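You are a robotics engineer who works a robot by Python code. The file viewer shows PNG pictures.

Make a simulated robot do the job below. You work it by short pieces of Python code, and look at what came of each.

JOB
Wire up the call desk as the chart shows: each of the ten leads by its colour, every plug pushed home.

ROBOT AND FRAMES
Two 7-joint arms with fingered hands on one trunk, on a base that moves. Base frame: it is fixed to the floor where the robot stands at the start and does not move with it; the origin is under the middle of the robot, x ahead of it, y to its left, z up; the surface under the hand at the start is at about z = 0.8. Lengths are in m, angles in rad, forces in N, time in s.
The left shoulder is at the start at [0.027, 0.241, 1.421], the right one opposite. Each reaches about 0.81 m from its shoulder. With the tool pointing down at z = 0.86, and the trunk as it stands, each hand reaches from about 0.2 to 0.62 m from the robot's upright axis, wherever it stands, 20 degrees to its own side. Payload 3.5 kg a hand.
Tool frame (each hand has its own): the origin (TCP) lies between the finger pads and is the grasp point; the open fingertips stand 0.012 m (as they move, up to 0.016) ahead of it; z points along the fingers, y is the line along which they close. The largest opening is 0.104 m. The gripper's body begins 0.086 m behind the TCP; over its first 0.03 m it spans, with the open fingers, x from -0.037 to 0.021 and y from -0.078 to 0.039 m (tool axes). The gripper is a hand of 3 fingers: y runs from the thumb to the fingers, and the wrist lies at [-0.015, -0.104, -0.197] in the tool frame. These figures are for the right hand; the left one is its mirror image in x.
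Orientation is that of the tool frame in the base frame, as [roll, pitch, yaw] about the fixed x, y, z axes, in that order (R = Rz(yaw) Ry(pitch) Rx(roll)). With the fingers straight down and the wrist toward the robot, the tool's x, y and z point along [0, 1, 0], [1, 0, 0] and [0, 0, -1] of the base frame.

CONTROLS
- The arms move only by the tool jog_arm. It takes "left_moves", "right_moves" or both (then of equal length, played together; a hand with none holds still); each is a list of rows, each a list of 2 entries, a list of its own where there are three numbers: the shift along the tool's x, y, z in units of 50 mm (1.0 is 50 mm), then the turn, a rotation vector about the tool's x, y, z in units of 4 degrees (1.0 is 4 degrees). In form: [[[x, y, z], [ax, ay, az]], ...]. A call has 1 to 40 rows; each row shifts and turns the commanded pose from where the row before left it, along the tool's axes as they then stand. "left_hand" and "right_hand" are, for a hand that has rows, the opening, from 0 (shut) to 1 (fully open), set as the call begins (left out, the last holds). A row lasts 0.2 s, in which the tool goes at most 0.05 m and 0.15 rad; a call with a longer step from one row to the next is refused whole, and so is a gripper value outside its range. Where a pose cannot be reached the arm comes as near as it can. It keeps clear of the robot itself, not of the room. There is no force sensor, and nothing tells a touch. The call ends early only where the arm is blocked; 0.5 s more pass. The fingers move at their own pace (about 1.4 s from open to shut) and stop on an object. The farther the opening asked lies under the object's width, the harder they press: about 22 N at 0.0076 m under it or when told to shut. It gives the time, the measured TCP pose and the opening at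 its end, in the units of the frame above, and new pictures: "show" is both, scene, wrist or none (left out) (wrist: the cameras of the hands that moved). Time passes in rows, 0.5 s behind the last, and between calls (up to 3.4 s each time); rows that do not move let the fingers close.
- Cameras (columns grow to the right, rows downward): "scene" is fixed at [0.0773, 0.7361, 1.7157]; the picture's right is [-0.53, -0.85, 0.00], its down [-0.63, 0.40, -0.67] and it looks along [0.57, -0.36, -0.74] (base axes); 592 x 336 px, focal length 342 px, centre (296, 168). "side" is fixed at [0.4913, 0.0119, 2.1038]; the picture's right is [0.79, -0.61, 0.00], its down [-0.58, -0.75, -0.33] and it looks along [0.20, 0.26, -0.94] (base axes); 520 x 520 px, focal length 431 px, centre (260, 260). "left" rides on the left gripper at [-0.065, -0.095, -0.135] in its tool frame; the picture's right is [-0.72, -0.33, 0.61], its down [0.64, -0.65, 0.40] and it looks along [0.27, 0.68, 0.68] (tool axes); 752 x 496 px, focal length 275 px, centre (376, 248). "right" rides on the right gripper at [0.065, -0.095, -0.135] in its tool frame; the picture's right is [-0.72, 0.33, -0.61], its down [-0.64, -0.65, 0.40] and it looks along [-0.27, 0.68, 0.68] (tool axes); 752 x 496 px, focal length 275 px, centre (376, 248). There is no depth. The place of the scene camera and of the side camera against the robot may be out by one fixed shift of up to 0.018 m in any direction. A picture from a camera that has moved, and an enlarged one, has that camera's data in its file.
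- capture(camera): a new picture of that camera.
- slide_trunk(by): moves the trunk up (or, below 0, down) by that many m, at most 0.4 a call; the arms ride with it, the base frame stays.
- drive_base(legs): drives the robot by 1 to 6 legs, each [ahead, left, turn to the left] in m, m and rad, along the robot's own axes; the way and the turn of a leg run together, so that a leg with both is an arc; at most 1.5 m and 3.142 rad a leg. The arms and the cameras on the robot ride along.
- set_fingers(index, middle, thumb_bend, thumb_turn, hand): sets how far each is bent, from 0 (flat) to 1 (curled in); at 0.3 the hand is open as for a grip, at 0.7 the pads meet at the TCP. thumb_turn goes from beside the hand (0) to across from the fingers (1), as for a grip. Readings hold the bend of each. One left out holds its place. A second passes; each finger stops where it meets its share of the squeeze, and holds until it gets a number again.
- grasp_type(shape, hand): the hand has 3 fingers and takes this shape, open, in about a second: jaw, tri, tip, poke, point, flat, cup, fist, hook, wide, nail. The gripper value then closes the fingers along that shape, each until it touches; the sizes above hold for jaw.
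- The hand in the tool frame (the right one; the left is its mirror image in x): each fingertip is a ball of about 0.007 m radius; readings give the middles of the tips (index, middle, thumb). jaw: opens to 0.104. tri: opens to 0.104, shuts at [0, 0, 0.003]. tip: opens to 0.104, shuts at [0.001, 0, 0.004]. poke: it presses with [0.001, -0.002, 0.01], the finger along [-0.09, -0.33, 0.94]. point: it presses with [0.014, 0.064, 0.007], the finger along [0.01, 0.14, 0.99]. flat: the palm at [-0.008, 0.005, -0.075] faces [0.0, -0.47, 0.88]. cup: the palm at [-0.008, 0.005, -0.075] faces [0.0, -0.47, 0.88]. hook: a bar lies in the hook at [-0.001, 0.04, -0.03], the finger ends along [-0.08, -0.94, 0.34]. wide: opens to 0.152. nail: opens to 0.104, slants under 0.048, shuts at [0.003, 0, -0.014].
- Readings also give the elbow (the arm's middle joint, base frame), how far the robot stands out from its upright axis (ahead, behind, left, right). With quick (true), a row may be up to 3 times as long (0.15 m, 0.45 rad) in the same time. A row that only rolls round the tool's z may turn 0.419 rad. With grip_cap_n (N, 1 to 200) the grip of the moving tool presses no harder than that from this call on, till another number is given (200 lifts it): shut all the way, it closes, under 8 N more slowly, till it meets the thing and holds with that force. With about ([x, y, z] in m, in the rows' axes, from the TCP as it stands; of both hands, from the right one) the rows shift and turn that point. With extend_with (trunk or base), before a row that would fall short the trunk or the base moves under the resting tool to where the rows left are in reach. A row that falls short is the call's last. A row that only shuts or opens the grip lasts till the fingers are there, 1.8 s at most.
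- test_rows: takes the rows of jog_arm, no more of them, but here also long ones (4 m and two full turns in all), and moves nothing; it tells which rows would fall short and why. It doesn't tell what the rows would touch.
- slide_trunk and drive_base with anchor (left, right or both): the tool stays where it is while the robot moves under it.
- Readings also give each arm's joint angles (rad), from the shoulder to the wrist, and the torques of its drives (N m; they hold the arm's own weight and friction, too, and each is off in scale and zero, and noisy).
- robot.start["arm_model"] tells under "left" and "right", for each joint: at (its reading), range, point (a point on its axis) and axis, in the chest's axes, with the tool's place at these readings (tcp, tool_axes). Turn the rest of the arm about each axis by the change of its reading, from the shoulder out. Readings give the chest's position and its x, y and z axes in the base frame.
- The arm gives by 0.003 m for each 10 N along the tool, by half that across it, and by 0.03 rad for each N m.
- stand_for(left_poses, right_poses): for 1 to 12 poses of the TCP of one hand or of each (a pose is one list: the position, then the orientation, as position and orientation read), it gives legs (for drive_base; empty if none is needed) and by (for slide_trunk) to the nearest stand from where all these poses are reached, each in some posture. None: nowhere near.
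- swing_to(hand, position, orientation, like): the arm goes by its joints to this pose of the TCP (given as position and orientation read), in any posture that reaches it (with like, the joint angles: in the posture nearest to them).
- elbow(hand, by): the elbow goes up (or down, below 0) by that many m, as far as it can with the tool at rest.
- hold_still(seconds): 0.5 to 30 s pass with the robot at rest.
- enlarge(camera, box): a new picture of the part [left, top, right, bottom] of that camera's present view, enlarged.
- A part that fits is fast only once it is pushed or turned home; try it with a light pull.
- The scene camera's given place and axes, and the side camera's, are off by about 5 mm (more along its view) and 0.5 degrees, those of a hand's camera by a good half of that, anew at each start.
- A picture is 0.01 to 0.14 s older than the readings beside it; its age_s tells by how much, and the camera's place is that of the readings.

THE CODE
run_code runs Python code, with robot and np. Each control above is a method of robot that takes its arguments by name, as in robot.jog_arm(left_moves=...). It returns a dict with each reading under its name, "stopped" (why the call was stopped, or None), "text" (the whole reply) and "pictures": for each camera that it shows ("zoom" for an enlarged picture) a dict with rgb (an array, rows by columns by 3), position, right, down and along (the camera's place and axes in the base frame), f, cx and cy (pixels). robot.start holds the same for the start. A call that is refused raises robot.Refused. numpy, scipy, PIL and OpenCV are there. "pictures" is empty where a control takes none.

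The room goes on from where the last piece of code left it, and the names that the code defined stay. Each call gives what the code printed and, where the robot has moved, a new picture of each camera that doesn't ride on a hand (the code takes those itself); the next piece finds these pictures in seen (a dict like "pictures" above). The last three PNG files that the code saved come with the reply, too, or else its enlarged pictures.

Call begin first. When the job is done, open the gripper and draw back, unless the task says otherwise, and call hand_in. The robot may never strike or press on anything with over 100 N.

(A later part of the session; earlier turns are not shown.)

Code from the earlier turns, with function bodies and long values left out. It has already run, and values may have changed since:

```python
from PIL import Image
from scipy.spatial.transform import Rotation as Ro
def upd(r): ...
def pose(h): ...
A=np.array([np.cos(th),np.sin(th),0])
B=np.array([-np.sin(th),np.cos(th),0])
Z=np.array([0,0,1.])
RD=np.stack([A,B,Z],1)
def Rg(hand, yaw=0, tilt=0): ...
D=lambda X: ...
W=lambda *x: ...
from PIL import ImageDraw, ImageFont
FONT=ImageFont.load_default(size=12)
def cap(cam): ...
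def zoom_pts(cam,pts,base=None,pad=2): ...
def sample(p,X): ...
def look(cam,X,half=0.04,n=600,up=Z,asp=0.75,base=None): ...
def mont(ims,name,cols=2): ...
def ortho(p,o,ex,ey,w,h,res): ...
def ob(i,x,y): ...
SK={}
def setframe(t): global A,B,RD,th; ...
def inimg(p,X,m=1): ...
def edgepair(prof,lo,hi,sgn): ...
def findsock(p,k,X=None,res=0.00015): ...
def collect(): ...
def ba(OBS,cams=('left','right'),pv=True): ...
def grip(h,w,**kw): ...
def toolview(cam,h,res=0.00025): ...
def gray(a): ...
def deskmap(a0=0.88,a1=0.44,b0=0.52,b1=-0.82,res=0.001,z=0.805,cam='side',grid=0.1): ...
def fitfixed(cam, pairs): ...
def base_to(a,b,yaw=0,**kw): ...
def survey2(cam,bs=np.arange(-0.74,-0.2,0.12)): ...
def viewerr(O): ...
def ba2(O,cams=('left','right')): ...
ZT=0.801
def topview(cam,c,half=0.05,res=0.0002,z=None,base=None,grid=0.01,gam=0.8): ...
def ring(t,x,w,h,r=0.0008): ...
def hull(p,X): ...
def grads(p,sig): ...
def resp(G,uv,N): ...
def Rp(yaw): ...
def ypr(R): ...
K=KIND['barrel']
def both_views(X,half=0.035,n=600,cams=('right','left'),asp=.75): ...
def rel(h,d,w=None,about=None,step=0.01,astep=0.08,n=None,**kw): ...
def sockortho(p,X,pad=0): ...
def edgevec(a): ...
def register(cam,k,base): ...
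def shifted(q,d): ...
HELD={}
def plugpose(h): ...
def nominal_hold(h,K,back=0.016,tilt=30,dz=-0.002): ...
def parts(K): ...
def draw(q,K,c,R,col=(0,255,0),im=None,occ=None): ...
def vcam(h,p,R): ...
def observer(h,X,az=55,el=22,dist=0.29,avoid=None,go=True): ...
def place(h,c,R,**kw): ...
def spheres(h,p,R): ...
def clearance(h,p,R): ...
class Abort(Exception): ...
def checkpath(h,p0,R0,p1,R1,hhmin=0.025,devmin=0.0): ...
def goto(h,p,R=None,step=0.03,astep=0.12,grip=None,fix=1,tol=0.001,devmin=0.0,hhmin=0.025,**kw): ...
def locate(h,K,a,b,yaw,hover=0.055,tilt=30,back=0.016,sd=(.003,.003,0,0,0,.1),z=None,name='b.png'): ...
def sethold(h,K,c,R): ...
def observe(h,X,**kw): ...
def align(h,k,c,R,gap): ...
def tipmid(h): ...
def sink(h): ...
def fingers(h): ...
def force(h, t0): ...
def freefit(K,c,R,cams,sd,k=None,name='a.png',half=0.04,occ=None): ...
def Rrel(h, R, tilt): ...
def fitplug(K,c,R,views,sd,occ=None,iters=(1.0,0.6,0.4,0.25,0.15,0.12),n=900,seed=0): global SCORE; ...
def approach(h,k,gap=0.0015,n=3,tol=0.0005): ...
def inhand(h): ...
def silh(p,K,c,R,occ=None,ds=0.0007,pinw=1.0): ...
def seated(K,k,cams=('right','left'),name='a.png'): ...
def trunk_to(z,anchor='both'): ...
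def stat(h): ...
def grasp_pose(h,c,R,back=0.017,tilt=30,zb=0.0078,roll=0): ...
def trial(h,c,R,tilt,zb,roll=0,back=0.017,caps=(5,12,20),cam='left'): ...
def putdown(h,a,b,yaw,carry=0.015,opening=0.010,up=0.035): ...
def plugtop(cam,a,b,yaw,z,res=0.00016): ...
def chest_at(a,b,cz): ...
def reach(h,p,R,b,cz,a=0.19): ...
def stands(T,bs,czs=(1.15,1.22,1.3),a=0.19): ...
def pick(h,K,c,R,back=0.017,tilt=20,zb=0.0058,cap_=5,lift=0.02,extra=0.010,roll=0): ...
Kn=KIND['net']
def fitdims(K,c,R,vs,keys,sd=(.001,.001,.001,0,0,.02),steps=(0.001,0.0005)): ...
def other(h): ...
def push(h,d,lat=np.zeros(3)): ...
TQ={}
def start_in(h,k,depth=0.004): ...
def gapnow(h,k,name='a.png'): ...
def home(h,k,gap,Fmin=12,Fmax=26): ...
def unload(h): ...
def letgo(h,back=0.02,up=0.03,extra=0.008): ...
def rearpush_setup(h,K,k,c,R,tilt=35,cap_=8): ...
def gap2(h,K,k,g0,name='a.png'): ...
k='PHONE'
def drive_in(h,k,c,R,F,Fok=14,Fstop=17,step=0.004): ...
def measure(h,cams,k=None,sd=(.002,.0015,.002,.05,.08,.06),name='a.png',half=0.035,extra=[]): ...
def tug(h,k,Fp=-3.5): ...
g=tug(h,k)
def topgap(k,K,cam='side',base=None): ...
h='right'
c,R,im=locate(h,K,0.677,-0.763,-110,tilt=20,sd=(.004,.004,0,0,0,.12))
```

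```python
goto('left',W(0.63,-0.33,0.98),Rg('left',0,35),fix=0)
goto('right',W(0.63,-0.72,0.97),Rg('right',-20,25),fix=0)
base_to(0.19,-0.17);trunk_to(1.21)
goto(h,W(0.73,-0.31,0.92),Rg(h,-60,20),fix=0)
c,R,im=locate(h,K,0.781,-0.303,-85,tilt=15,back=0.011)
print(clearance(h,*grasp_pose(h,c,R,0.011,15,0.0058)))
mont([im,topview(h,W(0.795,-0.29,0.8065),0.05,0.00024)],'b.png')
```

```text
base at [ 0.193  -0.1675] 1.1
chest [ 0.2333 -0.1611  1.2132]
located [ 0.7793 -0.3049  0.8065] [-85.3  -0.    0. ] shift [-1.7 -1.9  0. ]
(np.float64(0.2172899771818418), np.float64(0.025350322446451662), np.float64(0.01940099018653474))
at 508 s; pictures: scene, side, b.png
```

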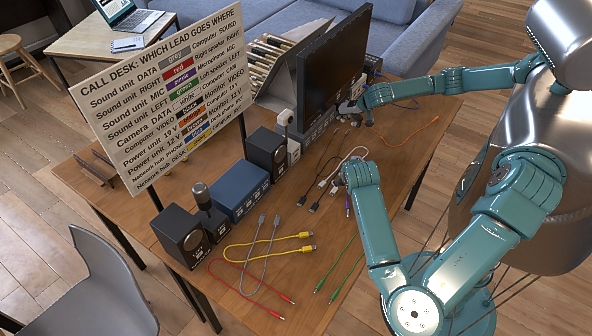

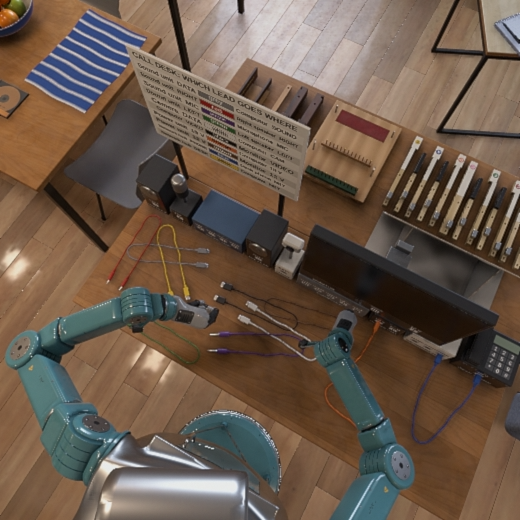

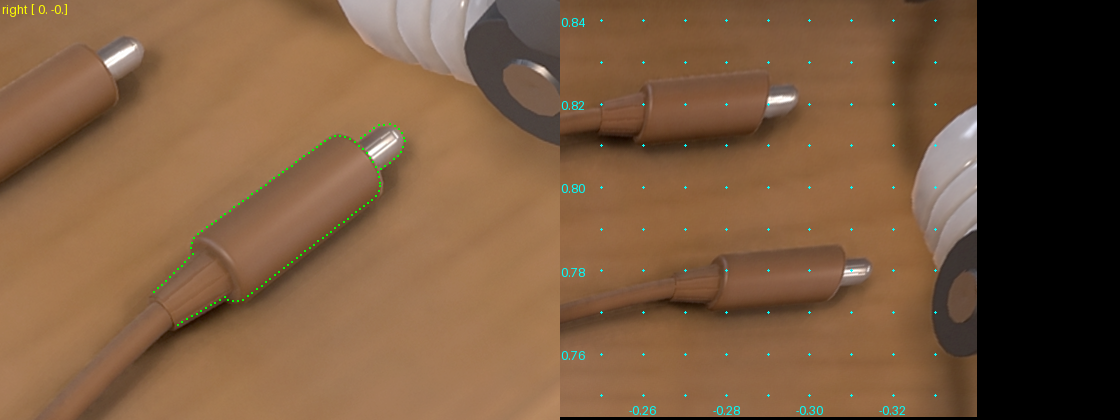

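```python
pick(h,K,c,R,back=0.010,tilt=15,zb=0.0058,cap_=5,lift=0.012,extra=0.007)
grip(h,0,grip_cap_n=10)
place(h,W(0.74,-0.32,0.86),Rp(-90),step=0.012,fix=0)
place(h,W(0.69,-0.47,0.86),Rp(-80),step=0.012,fix=0);stat(h)
putdown(h,0.70,-0.50,-60)
goto(h,W(0.62,-0.62,0.97),Rg(h,-30,25),fix=0)
deskmap(a0=0.88,a1=0.45,b0=0.15,b1=-0.8,res=0.0008).save('a.png')
```

```text
down F [ 0.1  1.3 -3.6]
right [ 0.7786 -0.3012  0.7954] w 0.0181 bend [0.72, 0.93, 0.5, 1.0] tips [[2.9, 15.8, -14.3], [1.6, -17.2, -15.0]] tip z [7.4 8.6]
right [ 0.7765 -0.3017  0.8047] w 0.0066 bend [0.74, 0.97, 0.5, 1.0] tips [[3.4, 9.7, -13.3], [1.3, -12.8, -15.0]] tip z [15.6 18. ]
right [ 0.6895 -0.466   0.8513] w 0.0065 bend [0.75, 0.99, 0.5, 1.0] tips [[3.7, 9.4, -12.8], [1.3, -12.8, -15.0]] tip z [61.7 64.5]
at 526 s; pictures: scene, side, a.png
```

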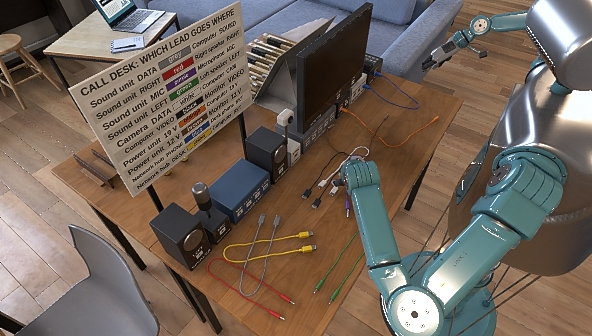

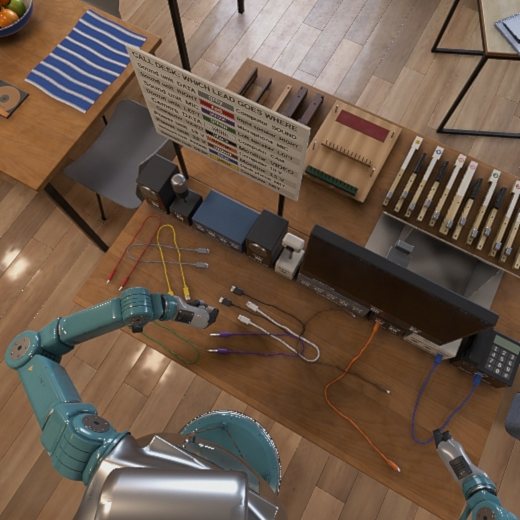

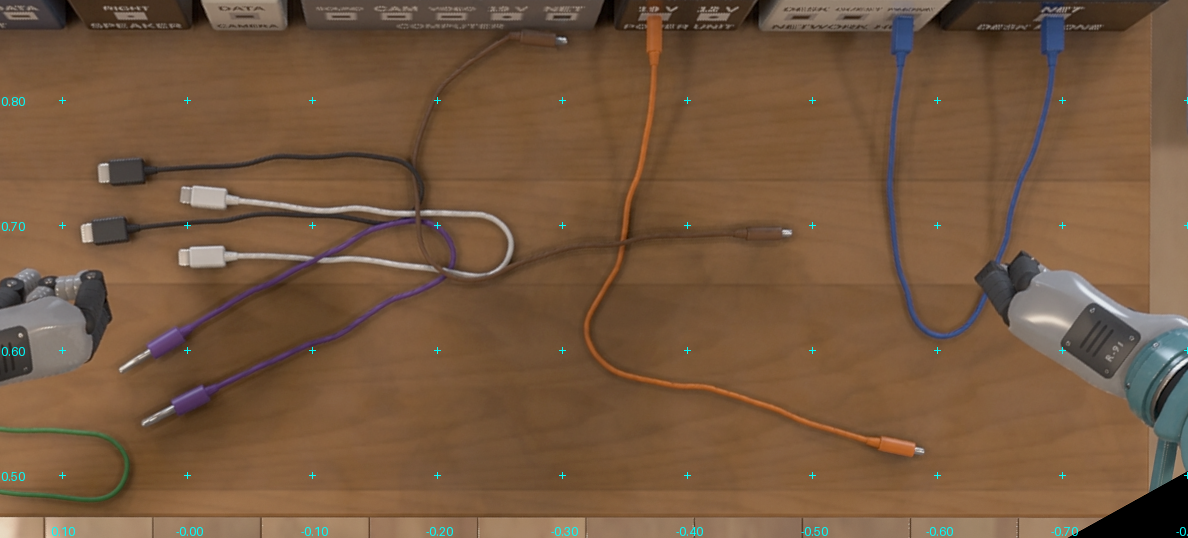

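```python
goto(h,W(0.68,-0.5,0.91),Rg(h,-70,20),fix=0)
c,R,im=locate(h,K,0.694,-0.476,-90,tilt=20,back=0.019,sd=(.004,.004,0,0,0,.12))
pick(h,K,c,R,back=0.020,tilt=20,zb=0.0058,cap_=5,lift=0.012)
grip(h,0,grip_cap_n=12)
place(h,W(0.66,-0.52,0.86),Rp(-60),step=0.01,astep=0.06,fix=0)
place(h,W(0.70,-0.50,0.87),Rp(-10),step=0.01,astep=0.06,fix=0);stat(h)
deskmap(a0=0.88,a1=0.45,b0=0.15,b1=-0.8,res=0.0008).save('a.png')
```

```text
located [ 0.6933 -0.4772  0.8065] [-91.3   0.   -0. ] shift [-0.7 -1.2 -0. ]
down F [-2.1  0.1 -3.4]
right [ 0.692  -0.4652  0.7948] w 0.0211 bend [0.72, 0.93, 0.5, 1.0] tips [[2.5, 18.1, -13.4], [1.8, -18.6, -15.2]] tip z [5.6 7.4]
right [ 0.6914 -0.465   0.8037] w 0.0076 bend [0.74, 0.98, 0.5, 1.0] tips [[3.0, 9.6, -14.2], [2.2, -13.5, -15.2]] tip z [15.  16.2]
right [ 0.6892 -0.5008  0.857 ] w 0.0073 bend [0.75, 1.0, 0.5, 1.0] tips [[4.0, 10.0, -14.2], [3.4, -12.4, -15.2]] tip z [68.  69.1]
at 544 s; pictures: scene, side, b.png, a.png
```

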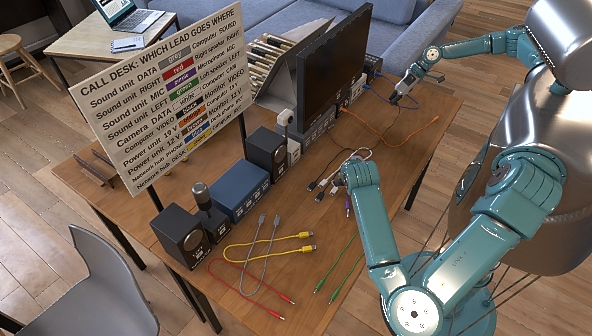

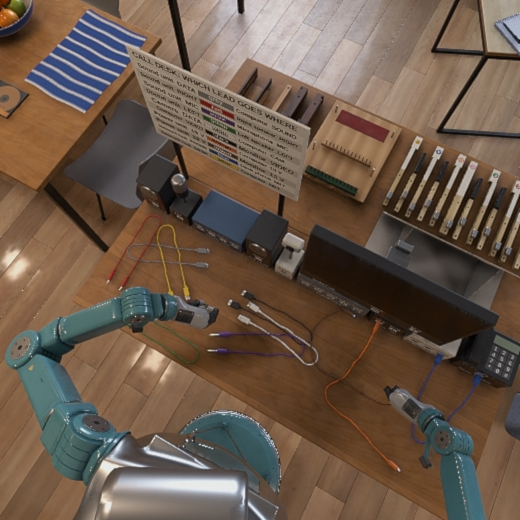

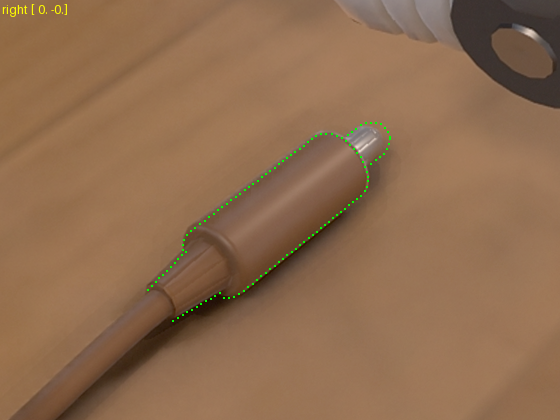

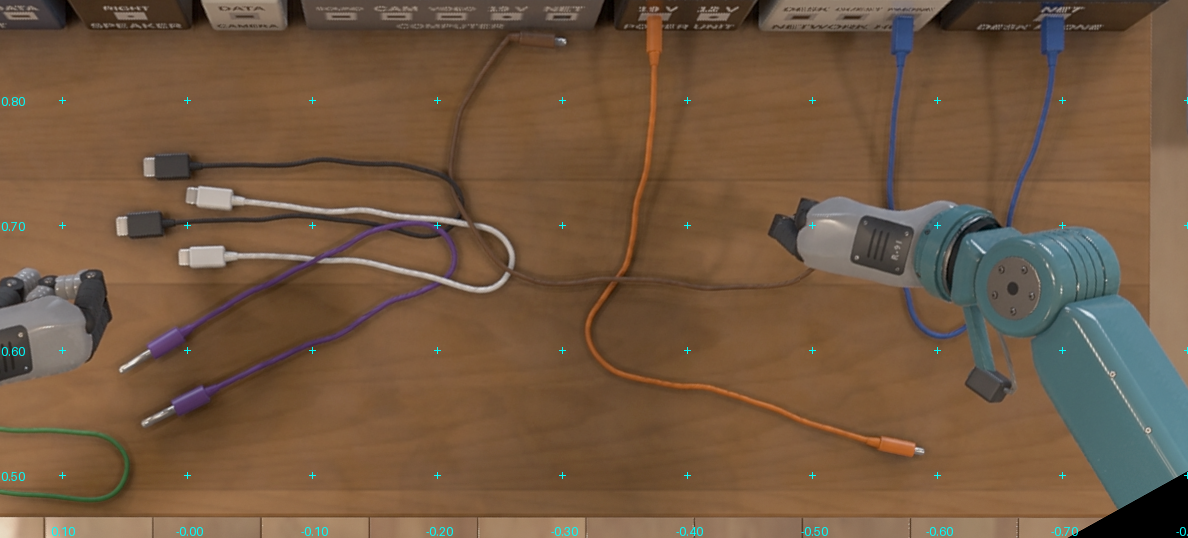

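```python
place(h,W(0.68,-0.50,1.05),Rp(-10),step=0.015,fix=0)
place(h,W(0.60,-0.54,1.08),Rp(-10),step=0.01,fix=0);stat(h)
im1=deskmap(a0=0.88,a1=0.55,b0=0.1,b1=-0.6,res=0.0008)
place(h,W(0.56,-0.58,1.08),Rp(-10),step=0.006,fix=0);stat(h)
mont([im1,deskmap(a0=0.88,a1=0.55,b0=0.1,b1=-0.6,res=0.0008)],'a.png',1)
```

```text
right [ 0.5896 -0.54    1.0661] w 0.0065 bend [0.75, 1.0, 0.5, 1.0] tips [[4.7, 9.1, -14.5], [3.4, -12.4, -15.2]] tip z [277.1 278.3]
right [ 0.5445 -0.578   1.0699] w 0.0062 bend [0.75, 1.0, 0.5, 1.0] tips [[4.7, 9.1, -14.5], [4.2, -13.0, -14.8]] tip z [280.9 281.4]
at 556 s; pictures: scene, side, a.png
```

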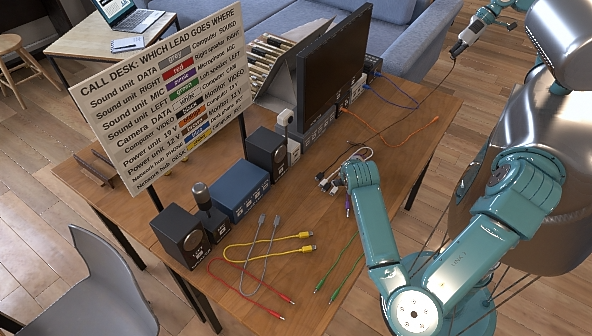

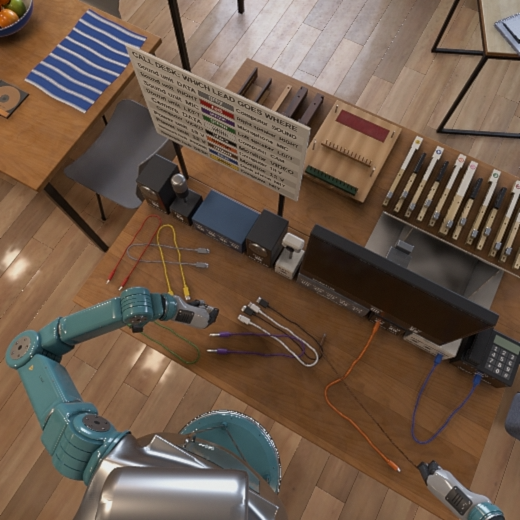

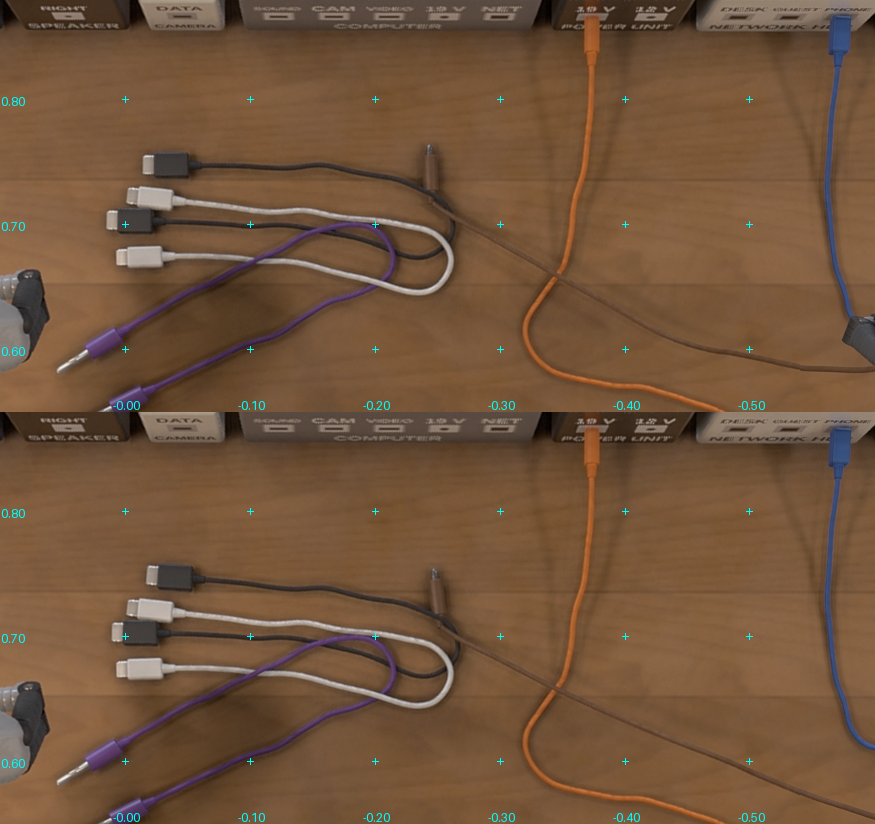

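```python
X=W(0.715,-0.25,0.806)
mont([look('side',X,0.04,600,up=A),look('left',X,0.04,600),look('right',X,0.04,600),look('scene',X,0.04,600)],'a.png')
```

```text
at 562 s; pictures: a.png
```

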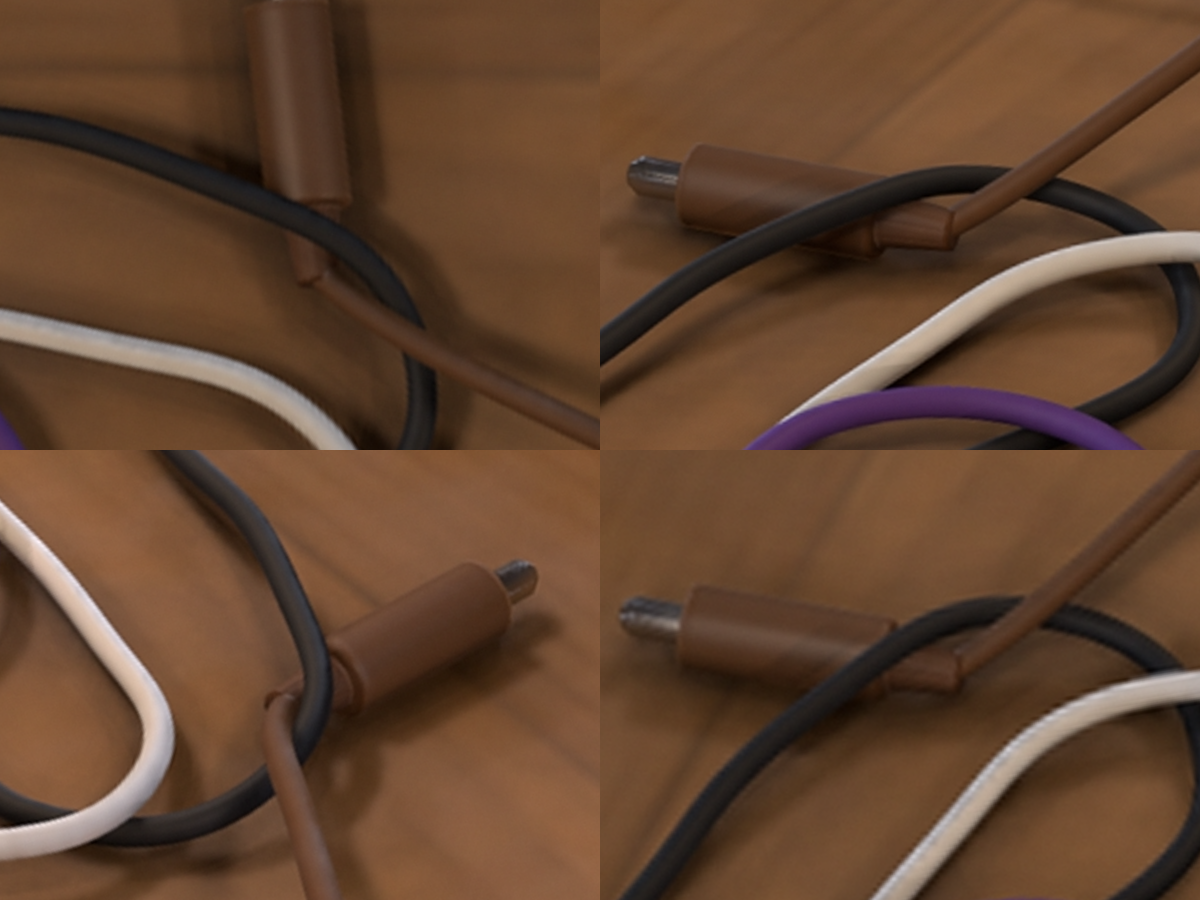

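```python
ims=[]
for p in[(0.60,-0.47,1.15),(0.64,-0.36,1.25),(0.66,-0.31,1.29),(0.66,-0.31,1.32)]:
    place(h,W(p),Rp(-10),step=0.008,fix=0);ims.append(look('left',W(0.72,-0.25,0.83),0.07,500))
stat(h);mont(ims,'a.png')
```

```text
right [ 0.6473 -0.3069  1.3083] w 0.0055 bend [0.75, 1.0, 0.5, 1.0] tips [[3.1, 9.3, -13.7], [3.0, -11.8, -15.0]] tip z [519.1 520.4]
at 579 s; pictures: scene, side, a.png
```

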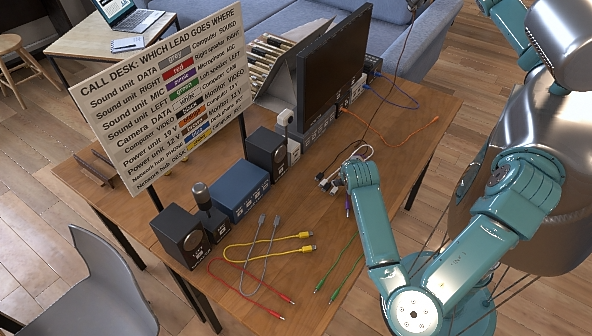

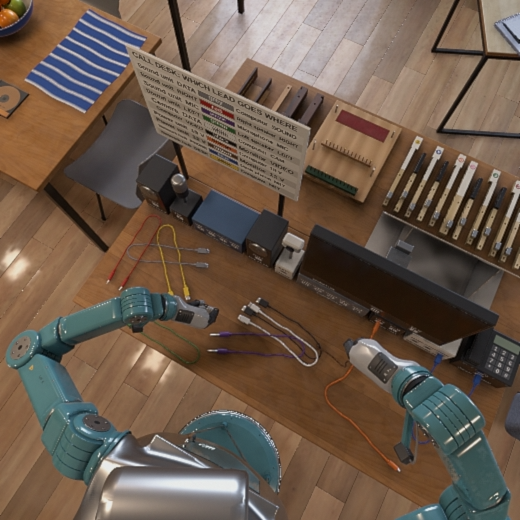

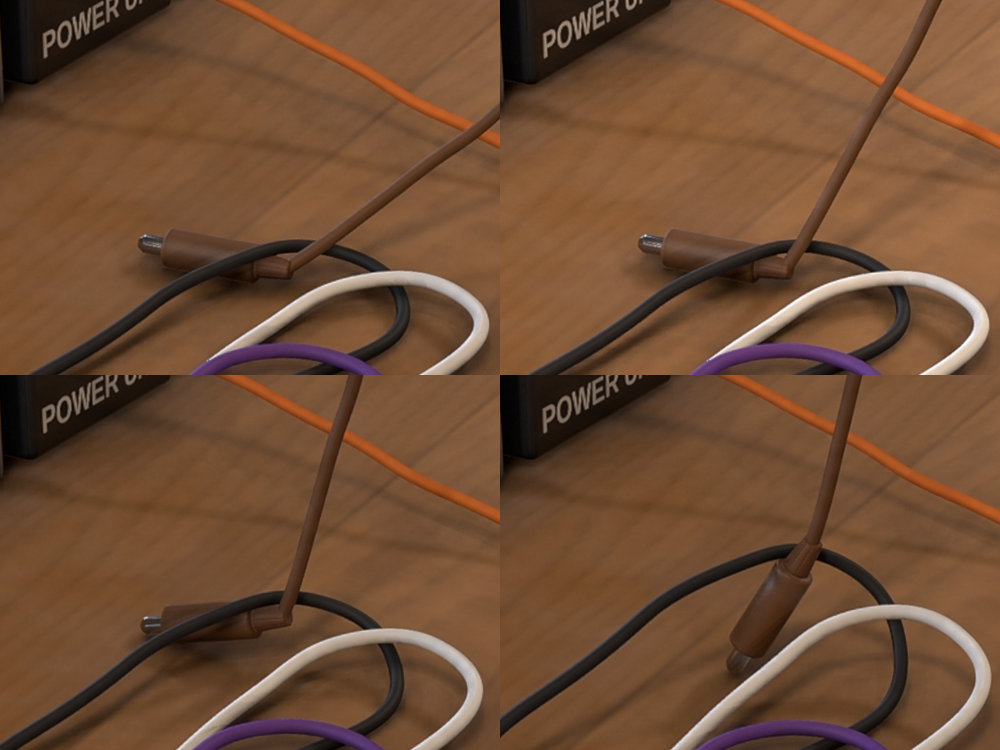

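```python
ims=[]
for p in[(0.655,-0.28,1.35),(0.66,-0.27,1.39)]:
    place(h,W(p),Rp(-10),step=0.006,fix=0);ims.append(look('left',W(0.70,-0.25,0.85),0.08,500))
stat(h);mont(ims,'a.png')
```

```text
right [ 0.6508 -0.2702  1.3771] w 0.0055 bend [0.75, 1.0, 0.5, 1.0] tips [[3.1, 9.3, -13.7], [3.0, -11.8, -15.0]] tip z [587.9 589.2]
at 584 s; pictures: scene, side, a.png
```

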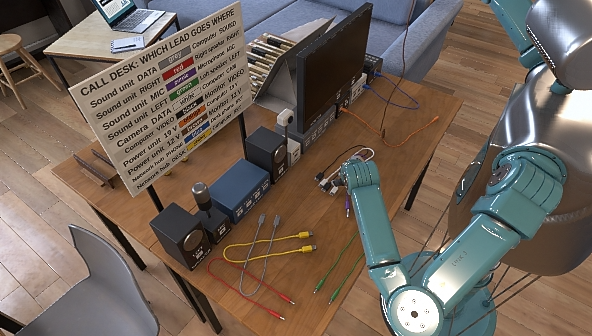

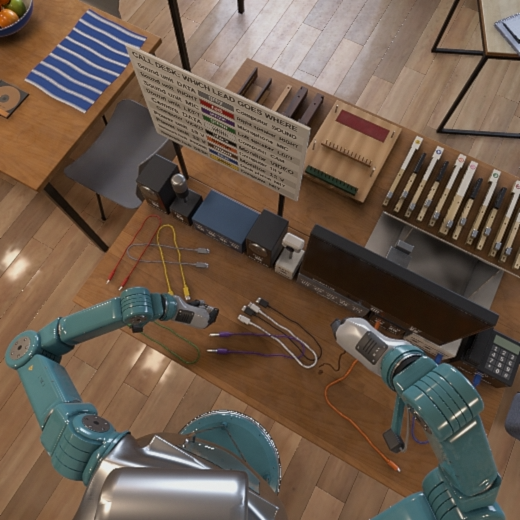

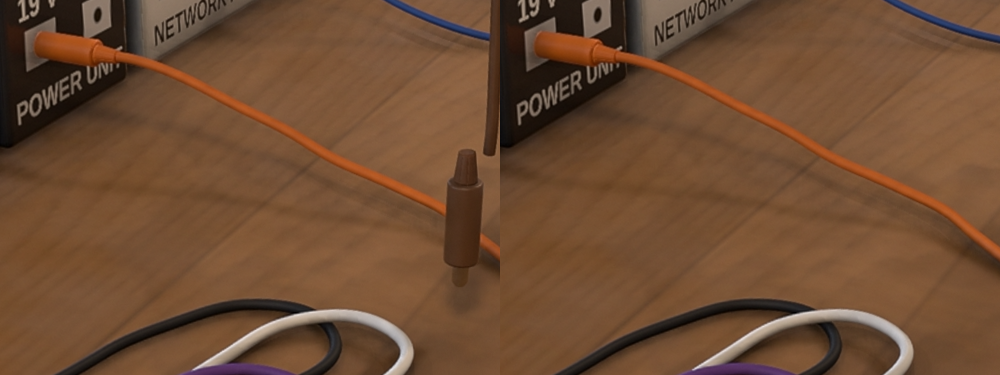

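```python
upd(robot.hold_still(seconds=4))
X=W(0.60,-0.27,0.90)
mont([look('left',X,0.12,600),look('scene',X,0.12,600)],'a.png')
```

```text
at 594 s; pictures: scene, side, a.png
```

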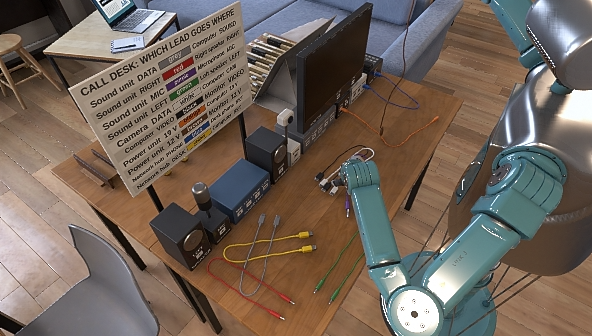

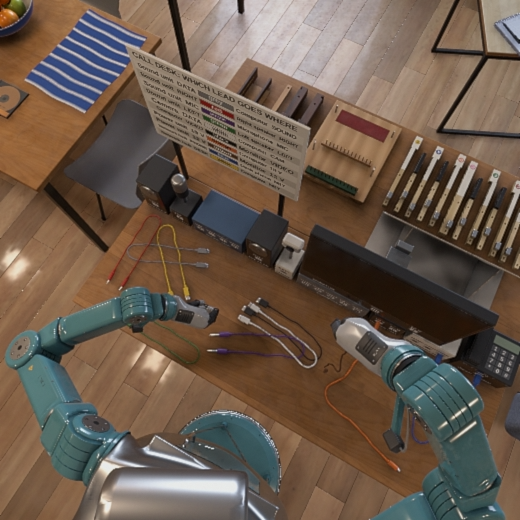

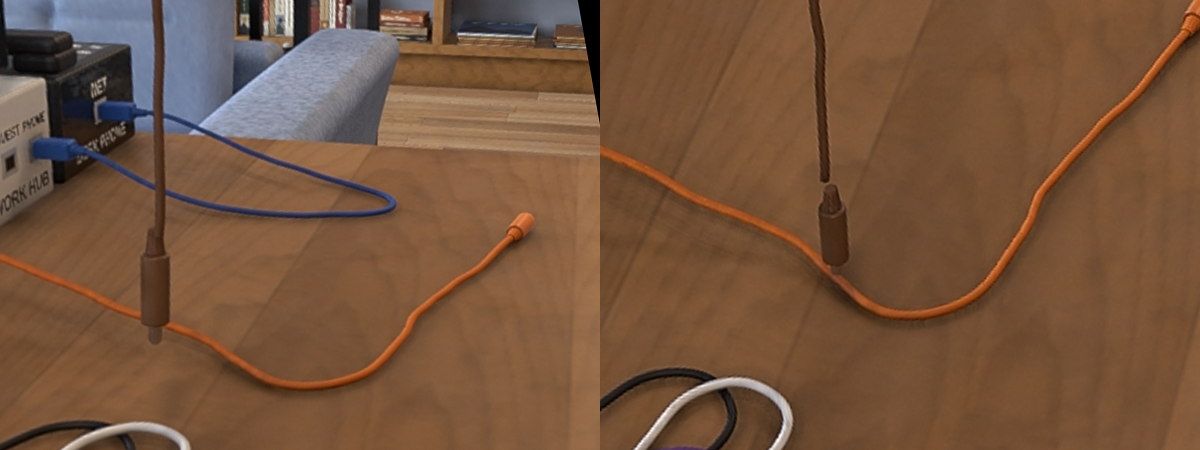

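```python
place(h,W(0.75,-0.505,1.385),Rp(0),step=0.006,fix=0)
place(h,W(0.75,-0.505,1.325),Rp(0),step=0.008,fix=0)
place(h,W(0.67,-0.50,1.18),Rp(0),step=0.01,fix=0)
place(h,W(0.62,-0.47,1.02),Rp(0),step=0.01,fix=0)
place(h,W(0.70,-0.42,0.89),Rp(0),step=0.01,fix=0);stat(h)
deskmap(a0=0.88,a1=0.45,b0=0.15,b1=-0.8,res=0.0008).save('a.png')
```

```text
Traceback (most recent call last):
  File "code80", line 2, in <module>
    place(h,W(0.75,-0.505,1.385),Rp(0),step=0.006,fix=0)
    ~~~~~^^^^^^^^^^^^^^^^^^^^^^^^^^^^^^^^^^^^^^^^^^^^^^^
  File "code28", line 92, in place
    return goto(h,c-Rt@HELD[h]['c'],Rt,**kw)
  File "code29", line 29, in goto
    if not t.startswith('every row is in reach'): raise Abort(t[:500])
                                                  ^^^^^^^^^^^^^^^^^^^^
Abort: right hand would fall short: row 39, 40 (row 39: joint 6 at its end (1 is at the shoulder); short by 0.007 m and 0.0 rad; the last pose is in reach with the trunk moved by 0.15 m; with extend_with the robot looks for a place from which the rows are in reach)
right fingertips at the last pose, as now bent (base frame): [[0.863, -0.175, 1.388], [0.866, -0.186, 1.432], [0.872, -0.195, 1.389]]
at 598 s; pictures: scene, side
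```

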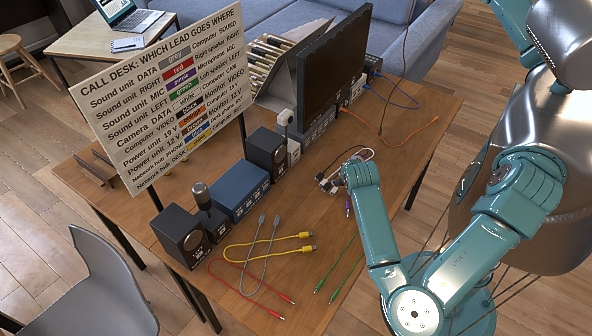

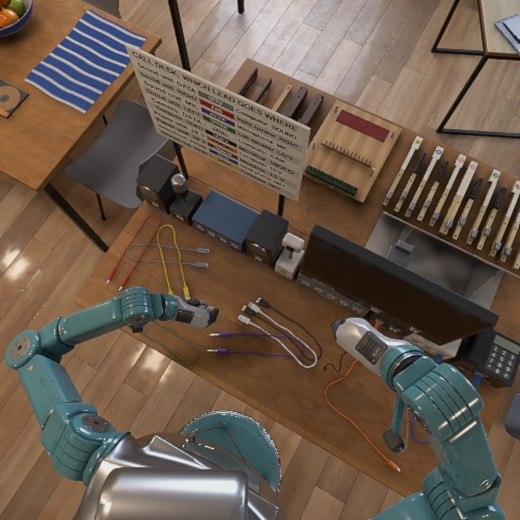

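```python
def Rpp(yaw,pitch): return RD@Ro.from_euler('ZY',[yaw,-pitch],degrees=True).as_matrix()
place(h,W(0.75,-0.505,1.39),Rpp(0,25),step=0.007,fix=0)
place(h,W(0.75,-0.505,1.335),Rpp(0,25),step=0.008,fix=0)
place(h,W(0.68,-0.50,1.19),Rpp(0,10),step=0.01,fix=0)
place(h,W(0.64,-0.47,1.02),Rp(0),step=0.01,fix=0)
place(h,W(0.72,-0.42,0.89),Rp(0),step=0.01,fix=0);stat(h)
deskmap(a0=0.88,a1=0.45,b0=0.15,b1=-0.8,res=0.0008).save('a.png')
```

```text
right [ 0.7034 -0.4232  0.8779] w 0.0062 bend [0.75, 1.0, 0.5, 1.0] tips [[4.2, 9.7, -13.4], [2.1, -11.8, -15.7]] tip z [88.1 90.9]
at 622 s; pictures: scene, side, a.png
```

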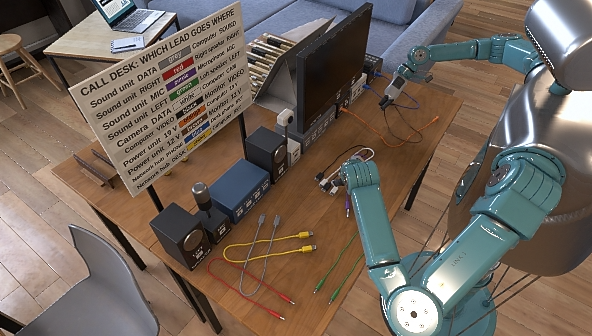

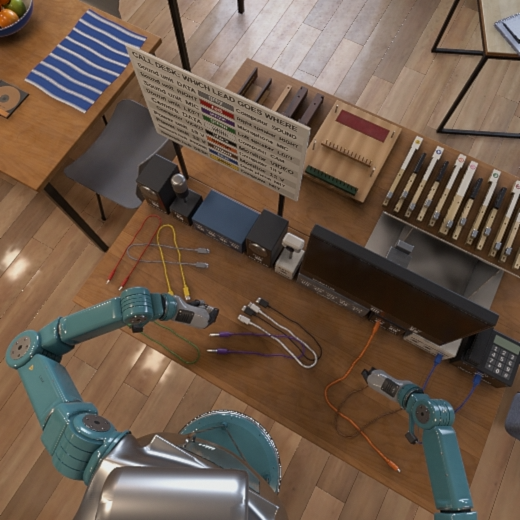

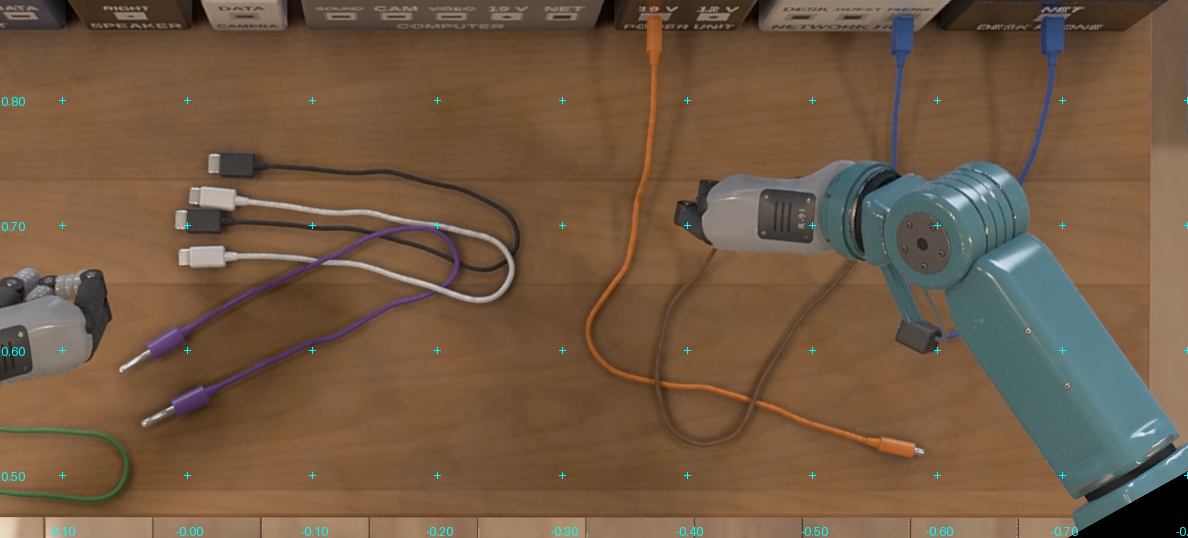

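```python
def place(h,c,R,**kw):
    Rt=R@HELD[h]['R'].T
    if HELD[h]['K']['t']=='c':   # roll is free: keep the hand upright, or rolled (+ lifts the index side)
        x=HELD[h]['R'][:,0];up=Rg(h,0,HELD[h].get('tilt',30)).T@Z;y=np.cross(up,x);y/=np.linalg.norm(y)
        Rt=R@Ro.from_euler('x',HELD[h].get('roll',0)*(1 if h=='right' else -1),degrees=True).as_matrix()@np.stack([x,y,np.cross(x,y)],1).T
    return goto(h,c-Rt@HELD[h]['c'],Rt,**kw)
k='P12'
goto('left',W(0.66,-0.02,0.98),Rg('left',0,35),fix=0)
base_to(0.2,-0.33,anchor='right');trunk_to(1.16);stat(h)
HELD[h]['roll']=12
place(h,SK[k]-A*0.07+Z*0.02,RD,step=0.012,fix=0)
observe('left',SK[k])
grip(h,0,grip_cap_n=20)
c,R,vs=measure(h,[h,other(h)],None,sd=(.002,.002,.002,.06,.12,.12))
print(np.degrees(np.arcsin(pose(h)[1][:,2]@A)))
```

```text
base at [ 0.1969 -0.3206] 1.1
chest [ 0.2575 -0.3223  1.1601]
right [ 0.7047 -0.4208  0.8779] w 0.0069 bend [0.75, 1.0, 0.5, 1.0] tips [[3.0, 9.3, -14.1], [3.2, -13.1, -14.1]] tip z [89.2 89. ]
  plug [ 0.7794 -0.4219  0.8571] ypr [-14.    4.6  12.4] grip (array([-16.1,   3. ,   4.4]), np.float64(22.9))
20.05955768501477
at 632 s; pictures: scene, side, a.png
```

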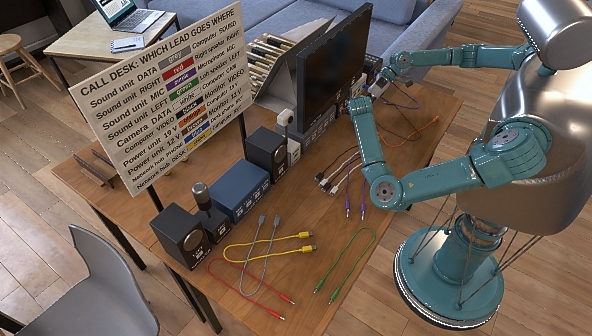

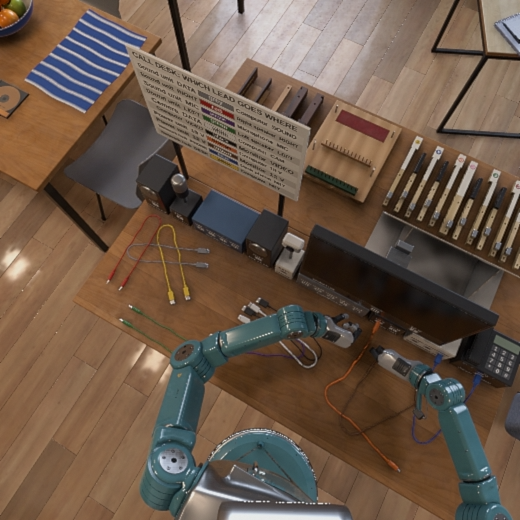

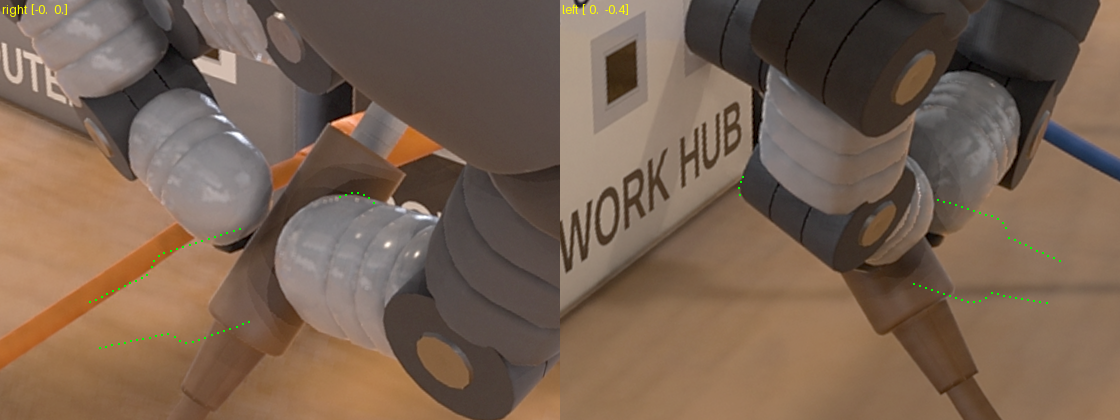

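```python
goto('left',pose('left')[0]+B*0.05+Z*0.02,fix=0)
def setdown_hand(h,a,b,yaw,tilt=20,zb=0.009,opening=0.021):
    Rh=Rg(h,yaw,tilt);p=W(a,b,ZT+zb)-Rh@tipmid(h)
    goto(h,p+Z*0.035-Rp(yaw)[:,0]*0.01,Rh,step=0.012,fix=0);goto(h,p,Rh,step=0.005,fix=0);grip(h,opening,grip_cap_n=5);rel(h,Z*0.04,step=0.01)
setdown_hand(h,0.755,-0.435,0)
mont([topview(h,W(0.76,-0.435,0.8065),0.06,0.00024)],'b.png')
```

```text
at 640 s; pictures: scene, side, b.png
```

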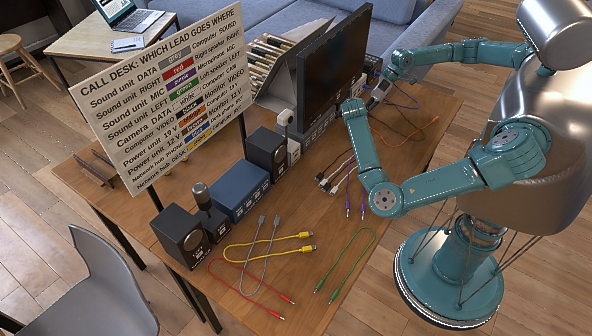

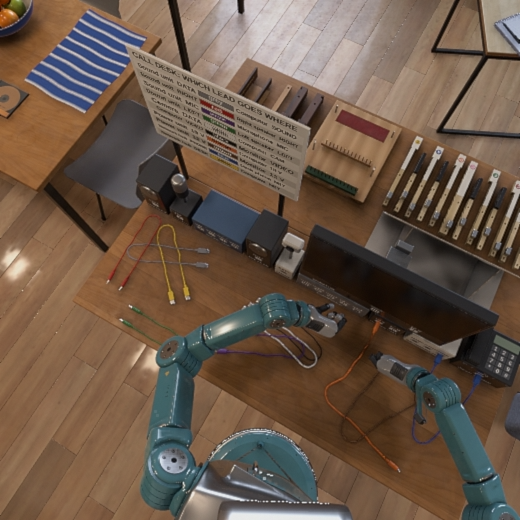

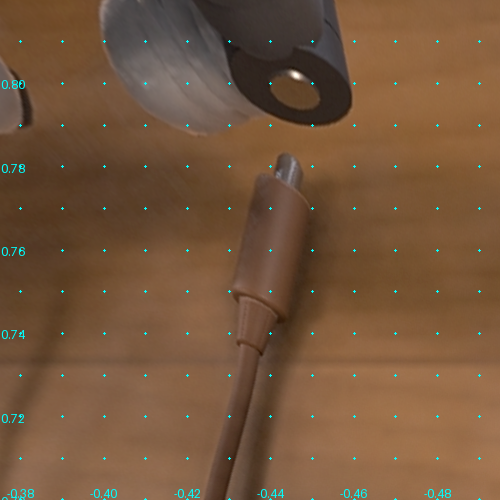

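```python
c,R,im=locate(h,K,0.773,-0.4435,-12,tilt=20,back=0.019)
pick(h,K,c,R,back=0.020,tilt=20,zb=0.0058,cap_=5,lift=0.012)
grip(h,0,grip_cap_n=12);HELD[h]['roll']=12
place(h,SK[k]-A*0.07+Z*0.005,RD,step=0.01,fix=0)
grip(h,0,grip_cap_n=20)
c,R,vs=measure(h,[h,other(h)],None,sd=(.002,.002,.002,.06,.1,.1))
```

```text
located [ 0.7746 -0.4433  0.8065] [-13.  -0.  -0.] shift [1.6 0.2 0. ]
down F [ 0.5 -0.2 -3.1]
right [ 0.7595 -0.4423  0.7946] w 0.0211 bend [0.72, 0.93, 0.5, 1.0] tips [[3.5, 18.2, -13.7], [1.9, -18.7, -14.6]] tip z [5.3 6.7]
right [ 0.7609 -0.4444  0.8052] w 0.0069 bend [0.75, 0.97, 0.5, 1.0] tips [[3.1, 8.6, -14.1], [2.2, -12.7, -15.5]] tip z [16.4 18. ]
  plug [ 0.7854 -0.4178  0.8468] ypr [-1.9  5.3 12.2] grip (array([-21.9,   0.2,   1.5]), np.float64(22.0))
at 648 s; pictures: scene, side, b.png, a.png
```

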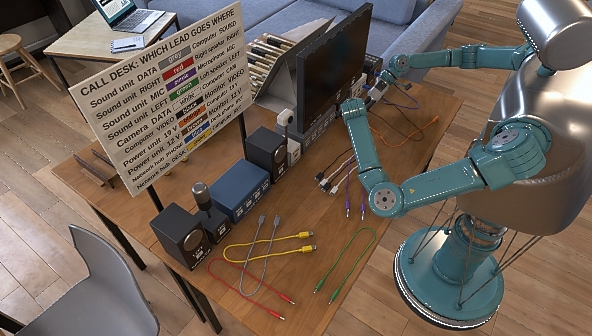

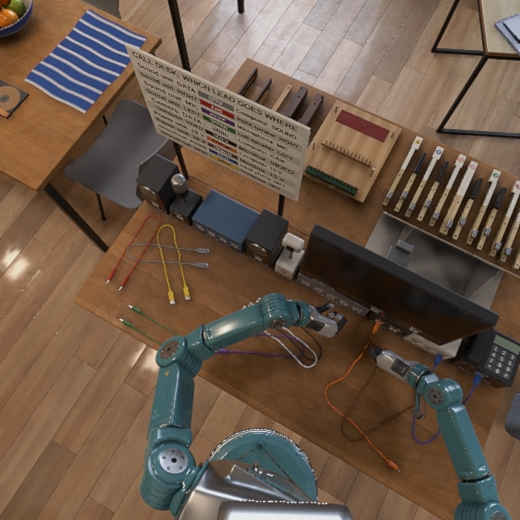

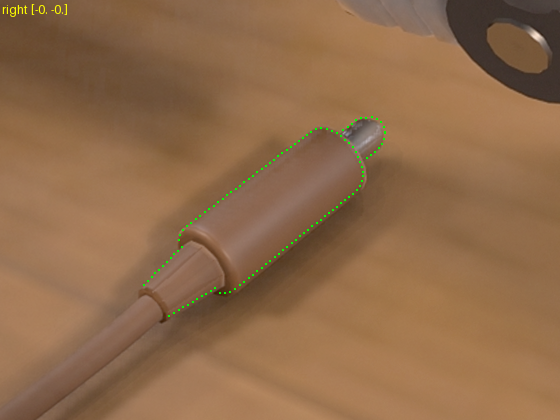

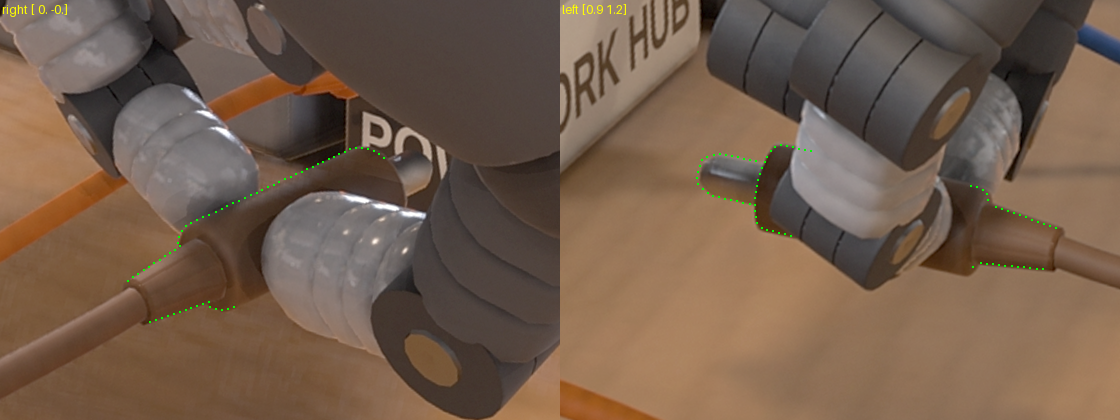

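```python
place(h,SK[k]-A*0.09+Z*0.02,Rp(14),step=0.01,fix=0)
p,Rt=pose(h);o=p-Rt[:,0]*0.09-Rt[:,2]*0.27;res=0.0004
z=zoom_pts('left',[o+Rt[:,0]*a+Rt[:,2]*b for a in(0,.2) for b in(0,.28)])
im=Image.fromarray(ortho(z,o,Rt[:,0],Rt[:,2],0.2,0.28,res));d=ImageDraw.Draw(im)
for x in np.arange(-0.08,0.11,0.01):
    for zz in np.arange(-0.26,0.01,0.01):
        u,v=(x+.09)/res,(zz+.27)/res;d.ellipse([u-1,v-1,u+1,v+1],fill='red' if abs(x)<1e-4 or abs(round(zz*100))%5==0 else 'yellow')
im.save('a.png');print(Rt.T@(z['position']-p))
```

```text
[-0.0276  0.3303 -0.0499]
at 650 s; pictures: scene, side, a.png
```

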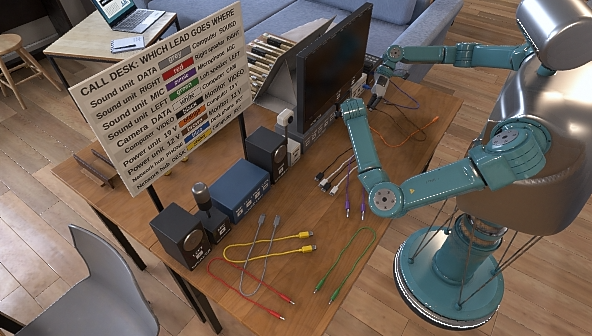

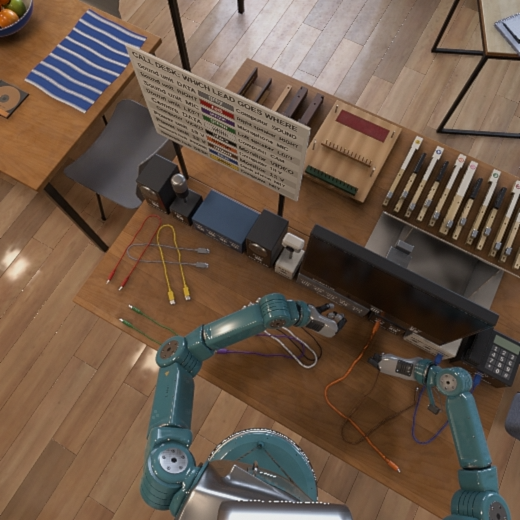

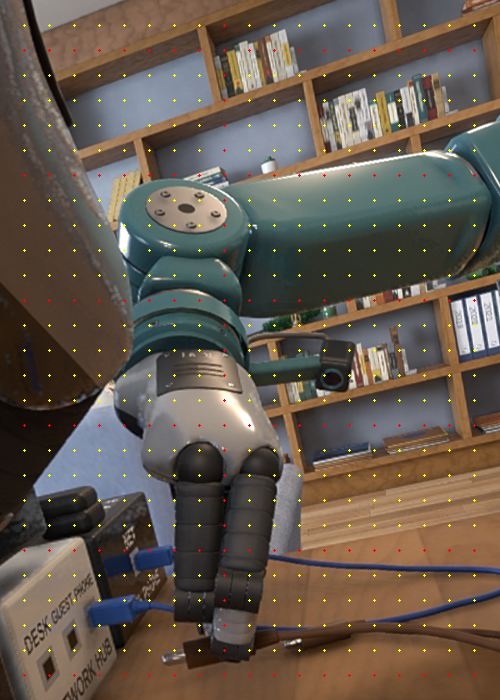

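```python
goto('left',pose('left')[0]-B*0.03,fix=0)
place(h,SK[k]-A*0.05+Z*0.003,RD,step=0.01,fix=0)
c,R,F=start_in(h,k)
def deeper(h,k,c,R,F,gapto,Fmax=13):
    K=HELD[h]['K']
    for i in range(8):
        g=-D(c-SK[k])[0]
        if g<gapto+0.0007 or F[0]>Fmax or not inhand(h): break
        off=D(c-R[:,0]*0.018-SK[k]);d=min(g-gapto+0.001,0.004 if g-gapto<0.008 else 0.008)
        F=push(h,d,-(B*off[1]+Z*off[2])*0.7);sethold(h,K,SK[k]-A*(g-d*0.7),RD)
        c,R,vs=measure(h,[h,other(h)],k,sd=(.002,.0007,.0007,.015,.03,.03),name='a.png')
    return c,R,F
c,R,F=deeper(h,k,c,R,F,0.0035)
```

```text
tip [-8.  -1.2  1.6] gap 17.0 ypr [-3.   1.8 11.7] grip [-20.2  -0.9   1.8] reg 0.07 0.44
  tip [-2.6 -0.1  0.4] gap 11.6 ypr [ 1.1  1.2 11.9] grip [-20.3   0.2   2.1] reg 0.08 0.39
 pushed 6.6 F [ 9.1  0.3 -1. ] w 0.0053
  tip [ 3.  -1.8 -0.2] gap 6.0 ypr [-3.3  0.7 12.2] grip [-21.1  -0.2   1.7] reg 0.00 0.34
(array([-21.1,  -0.2,   1.7]), np.float64(21.7))
 pushed 3.5 F [13.4  0.5  0.9] w 0.0048
  tip [3.2 2.2 0.8] gap 5.8 ypr [0.  2.1 0. ] grip [-18.4  -0.2   0.7] reg 0.10 0.30
at 658 s; pictures: scene, side, b.png, a.png
```

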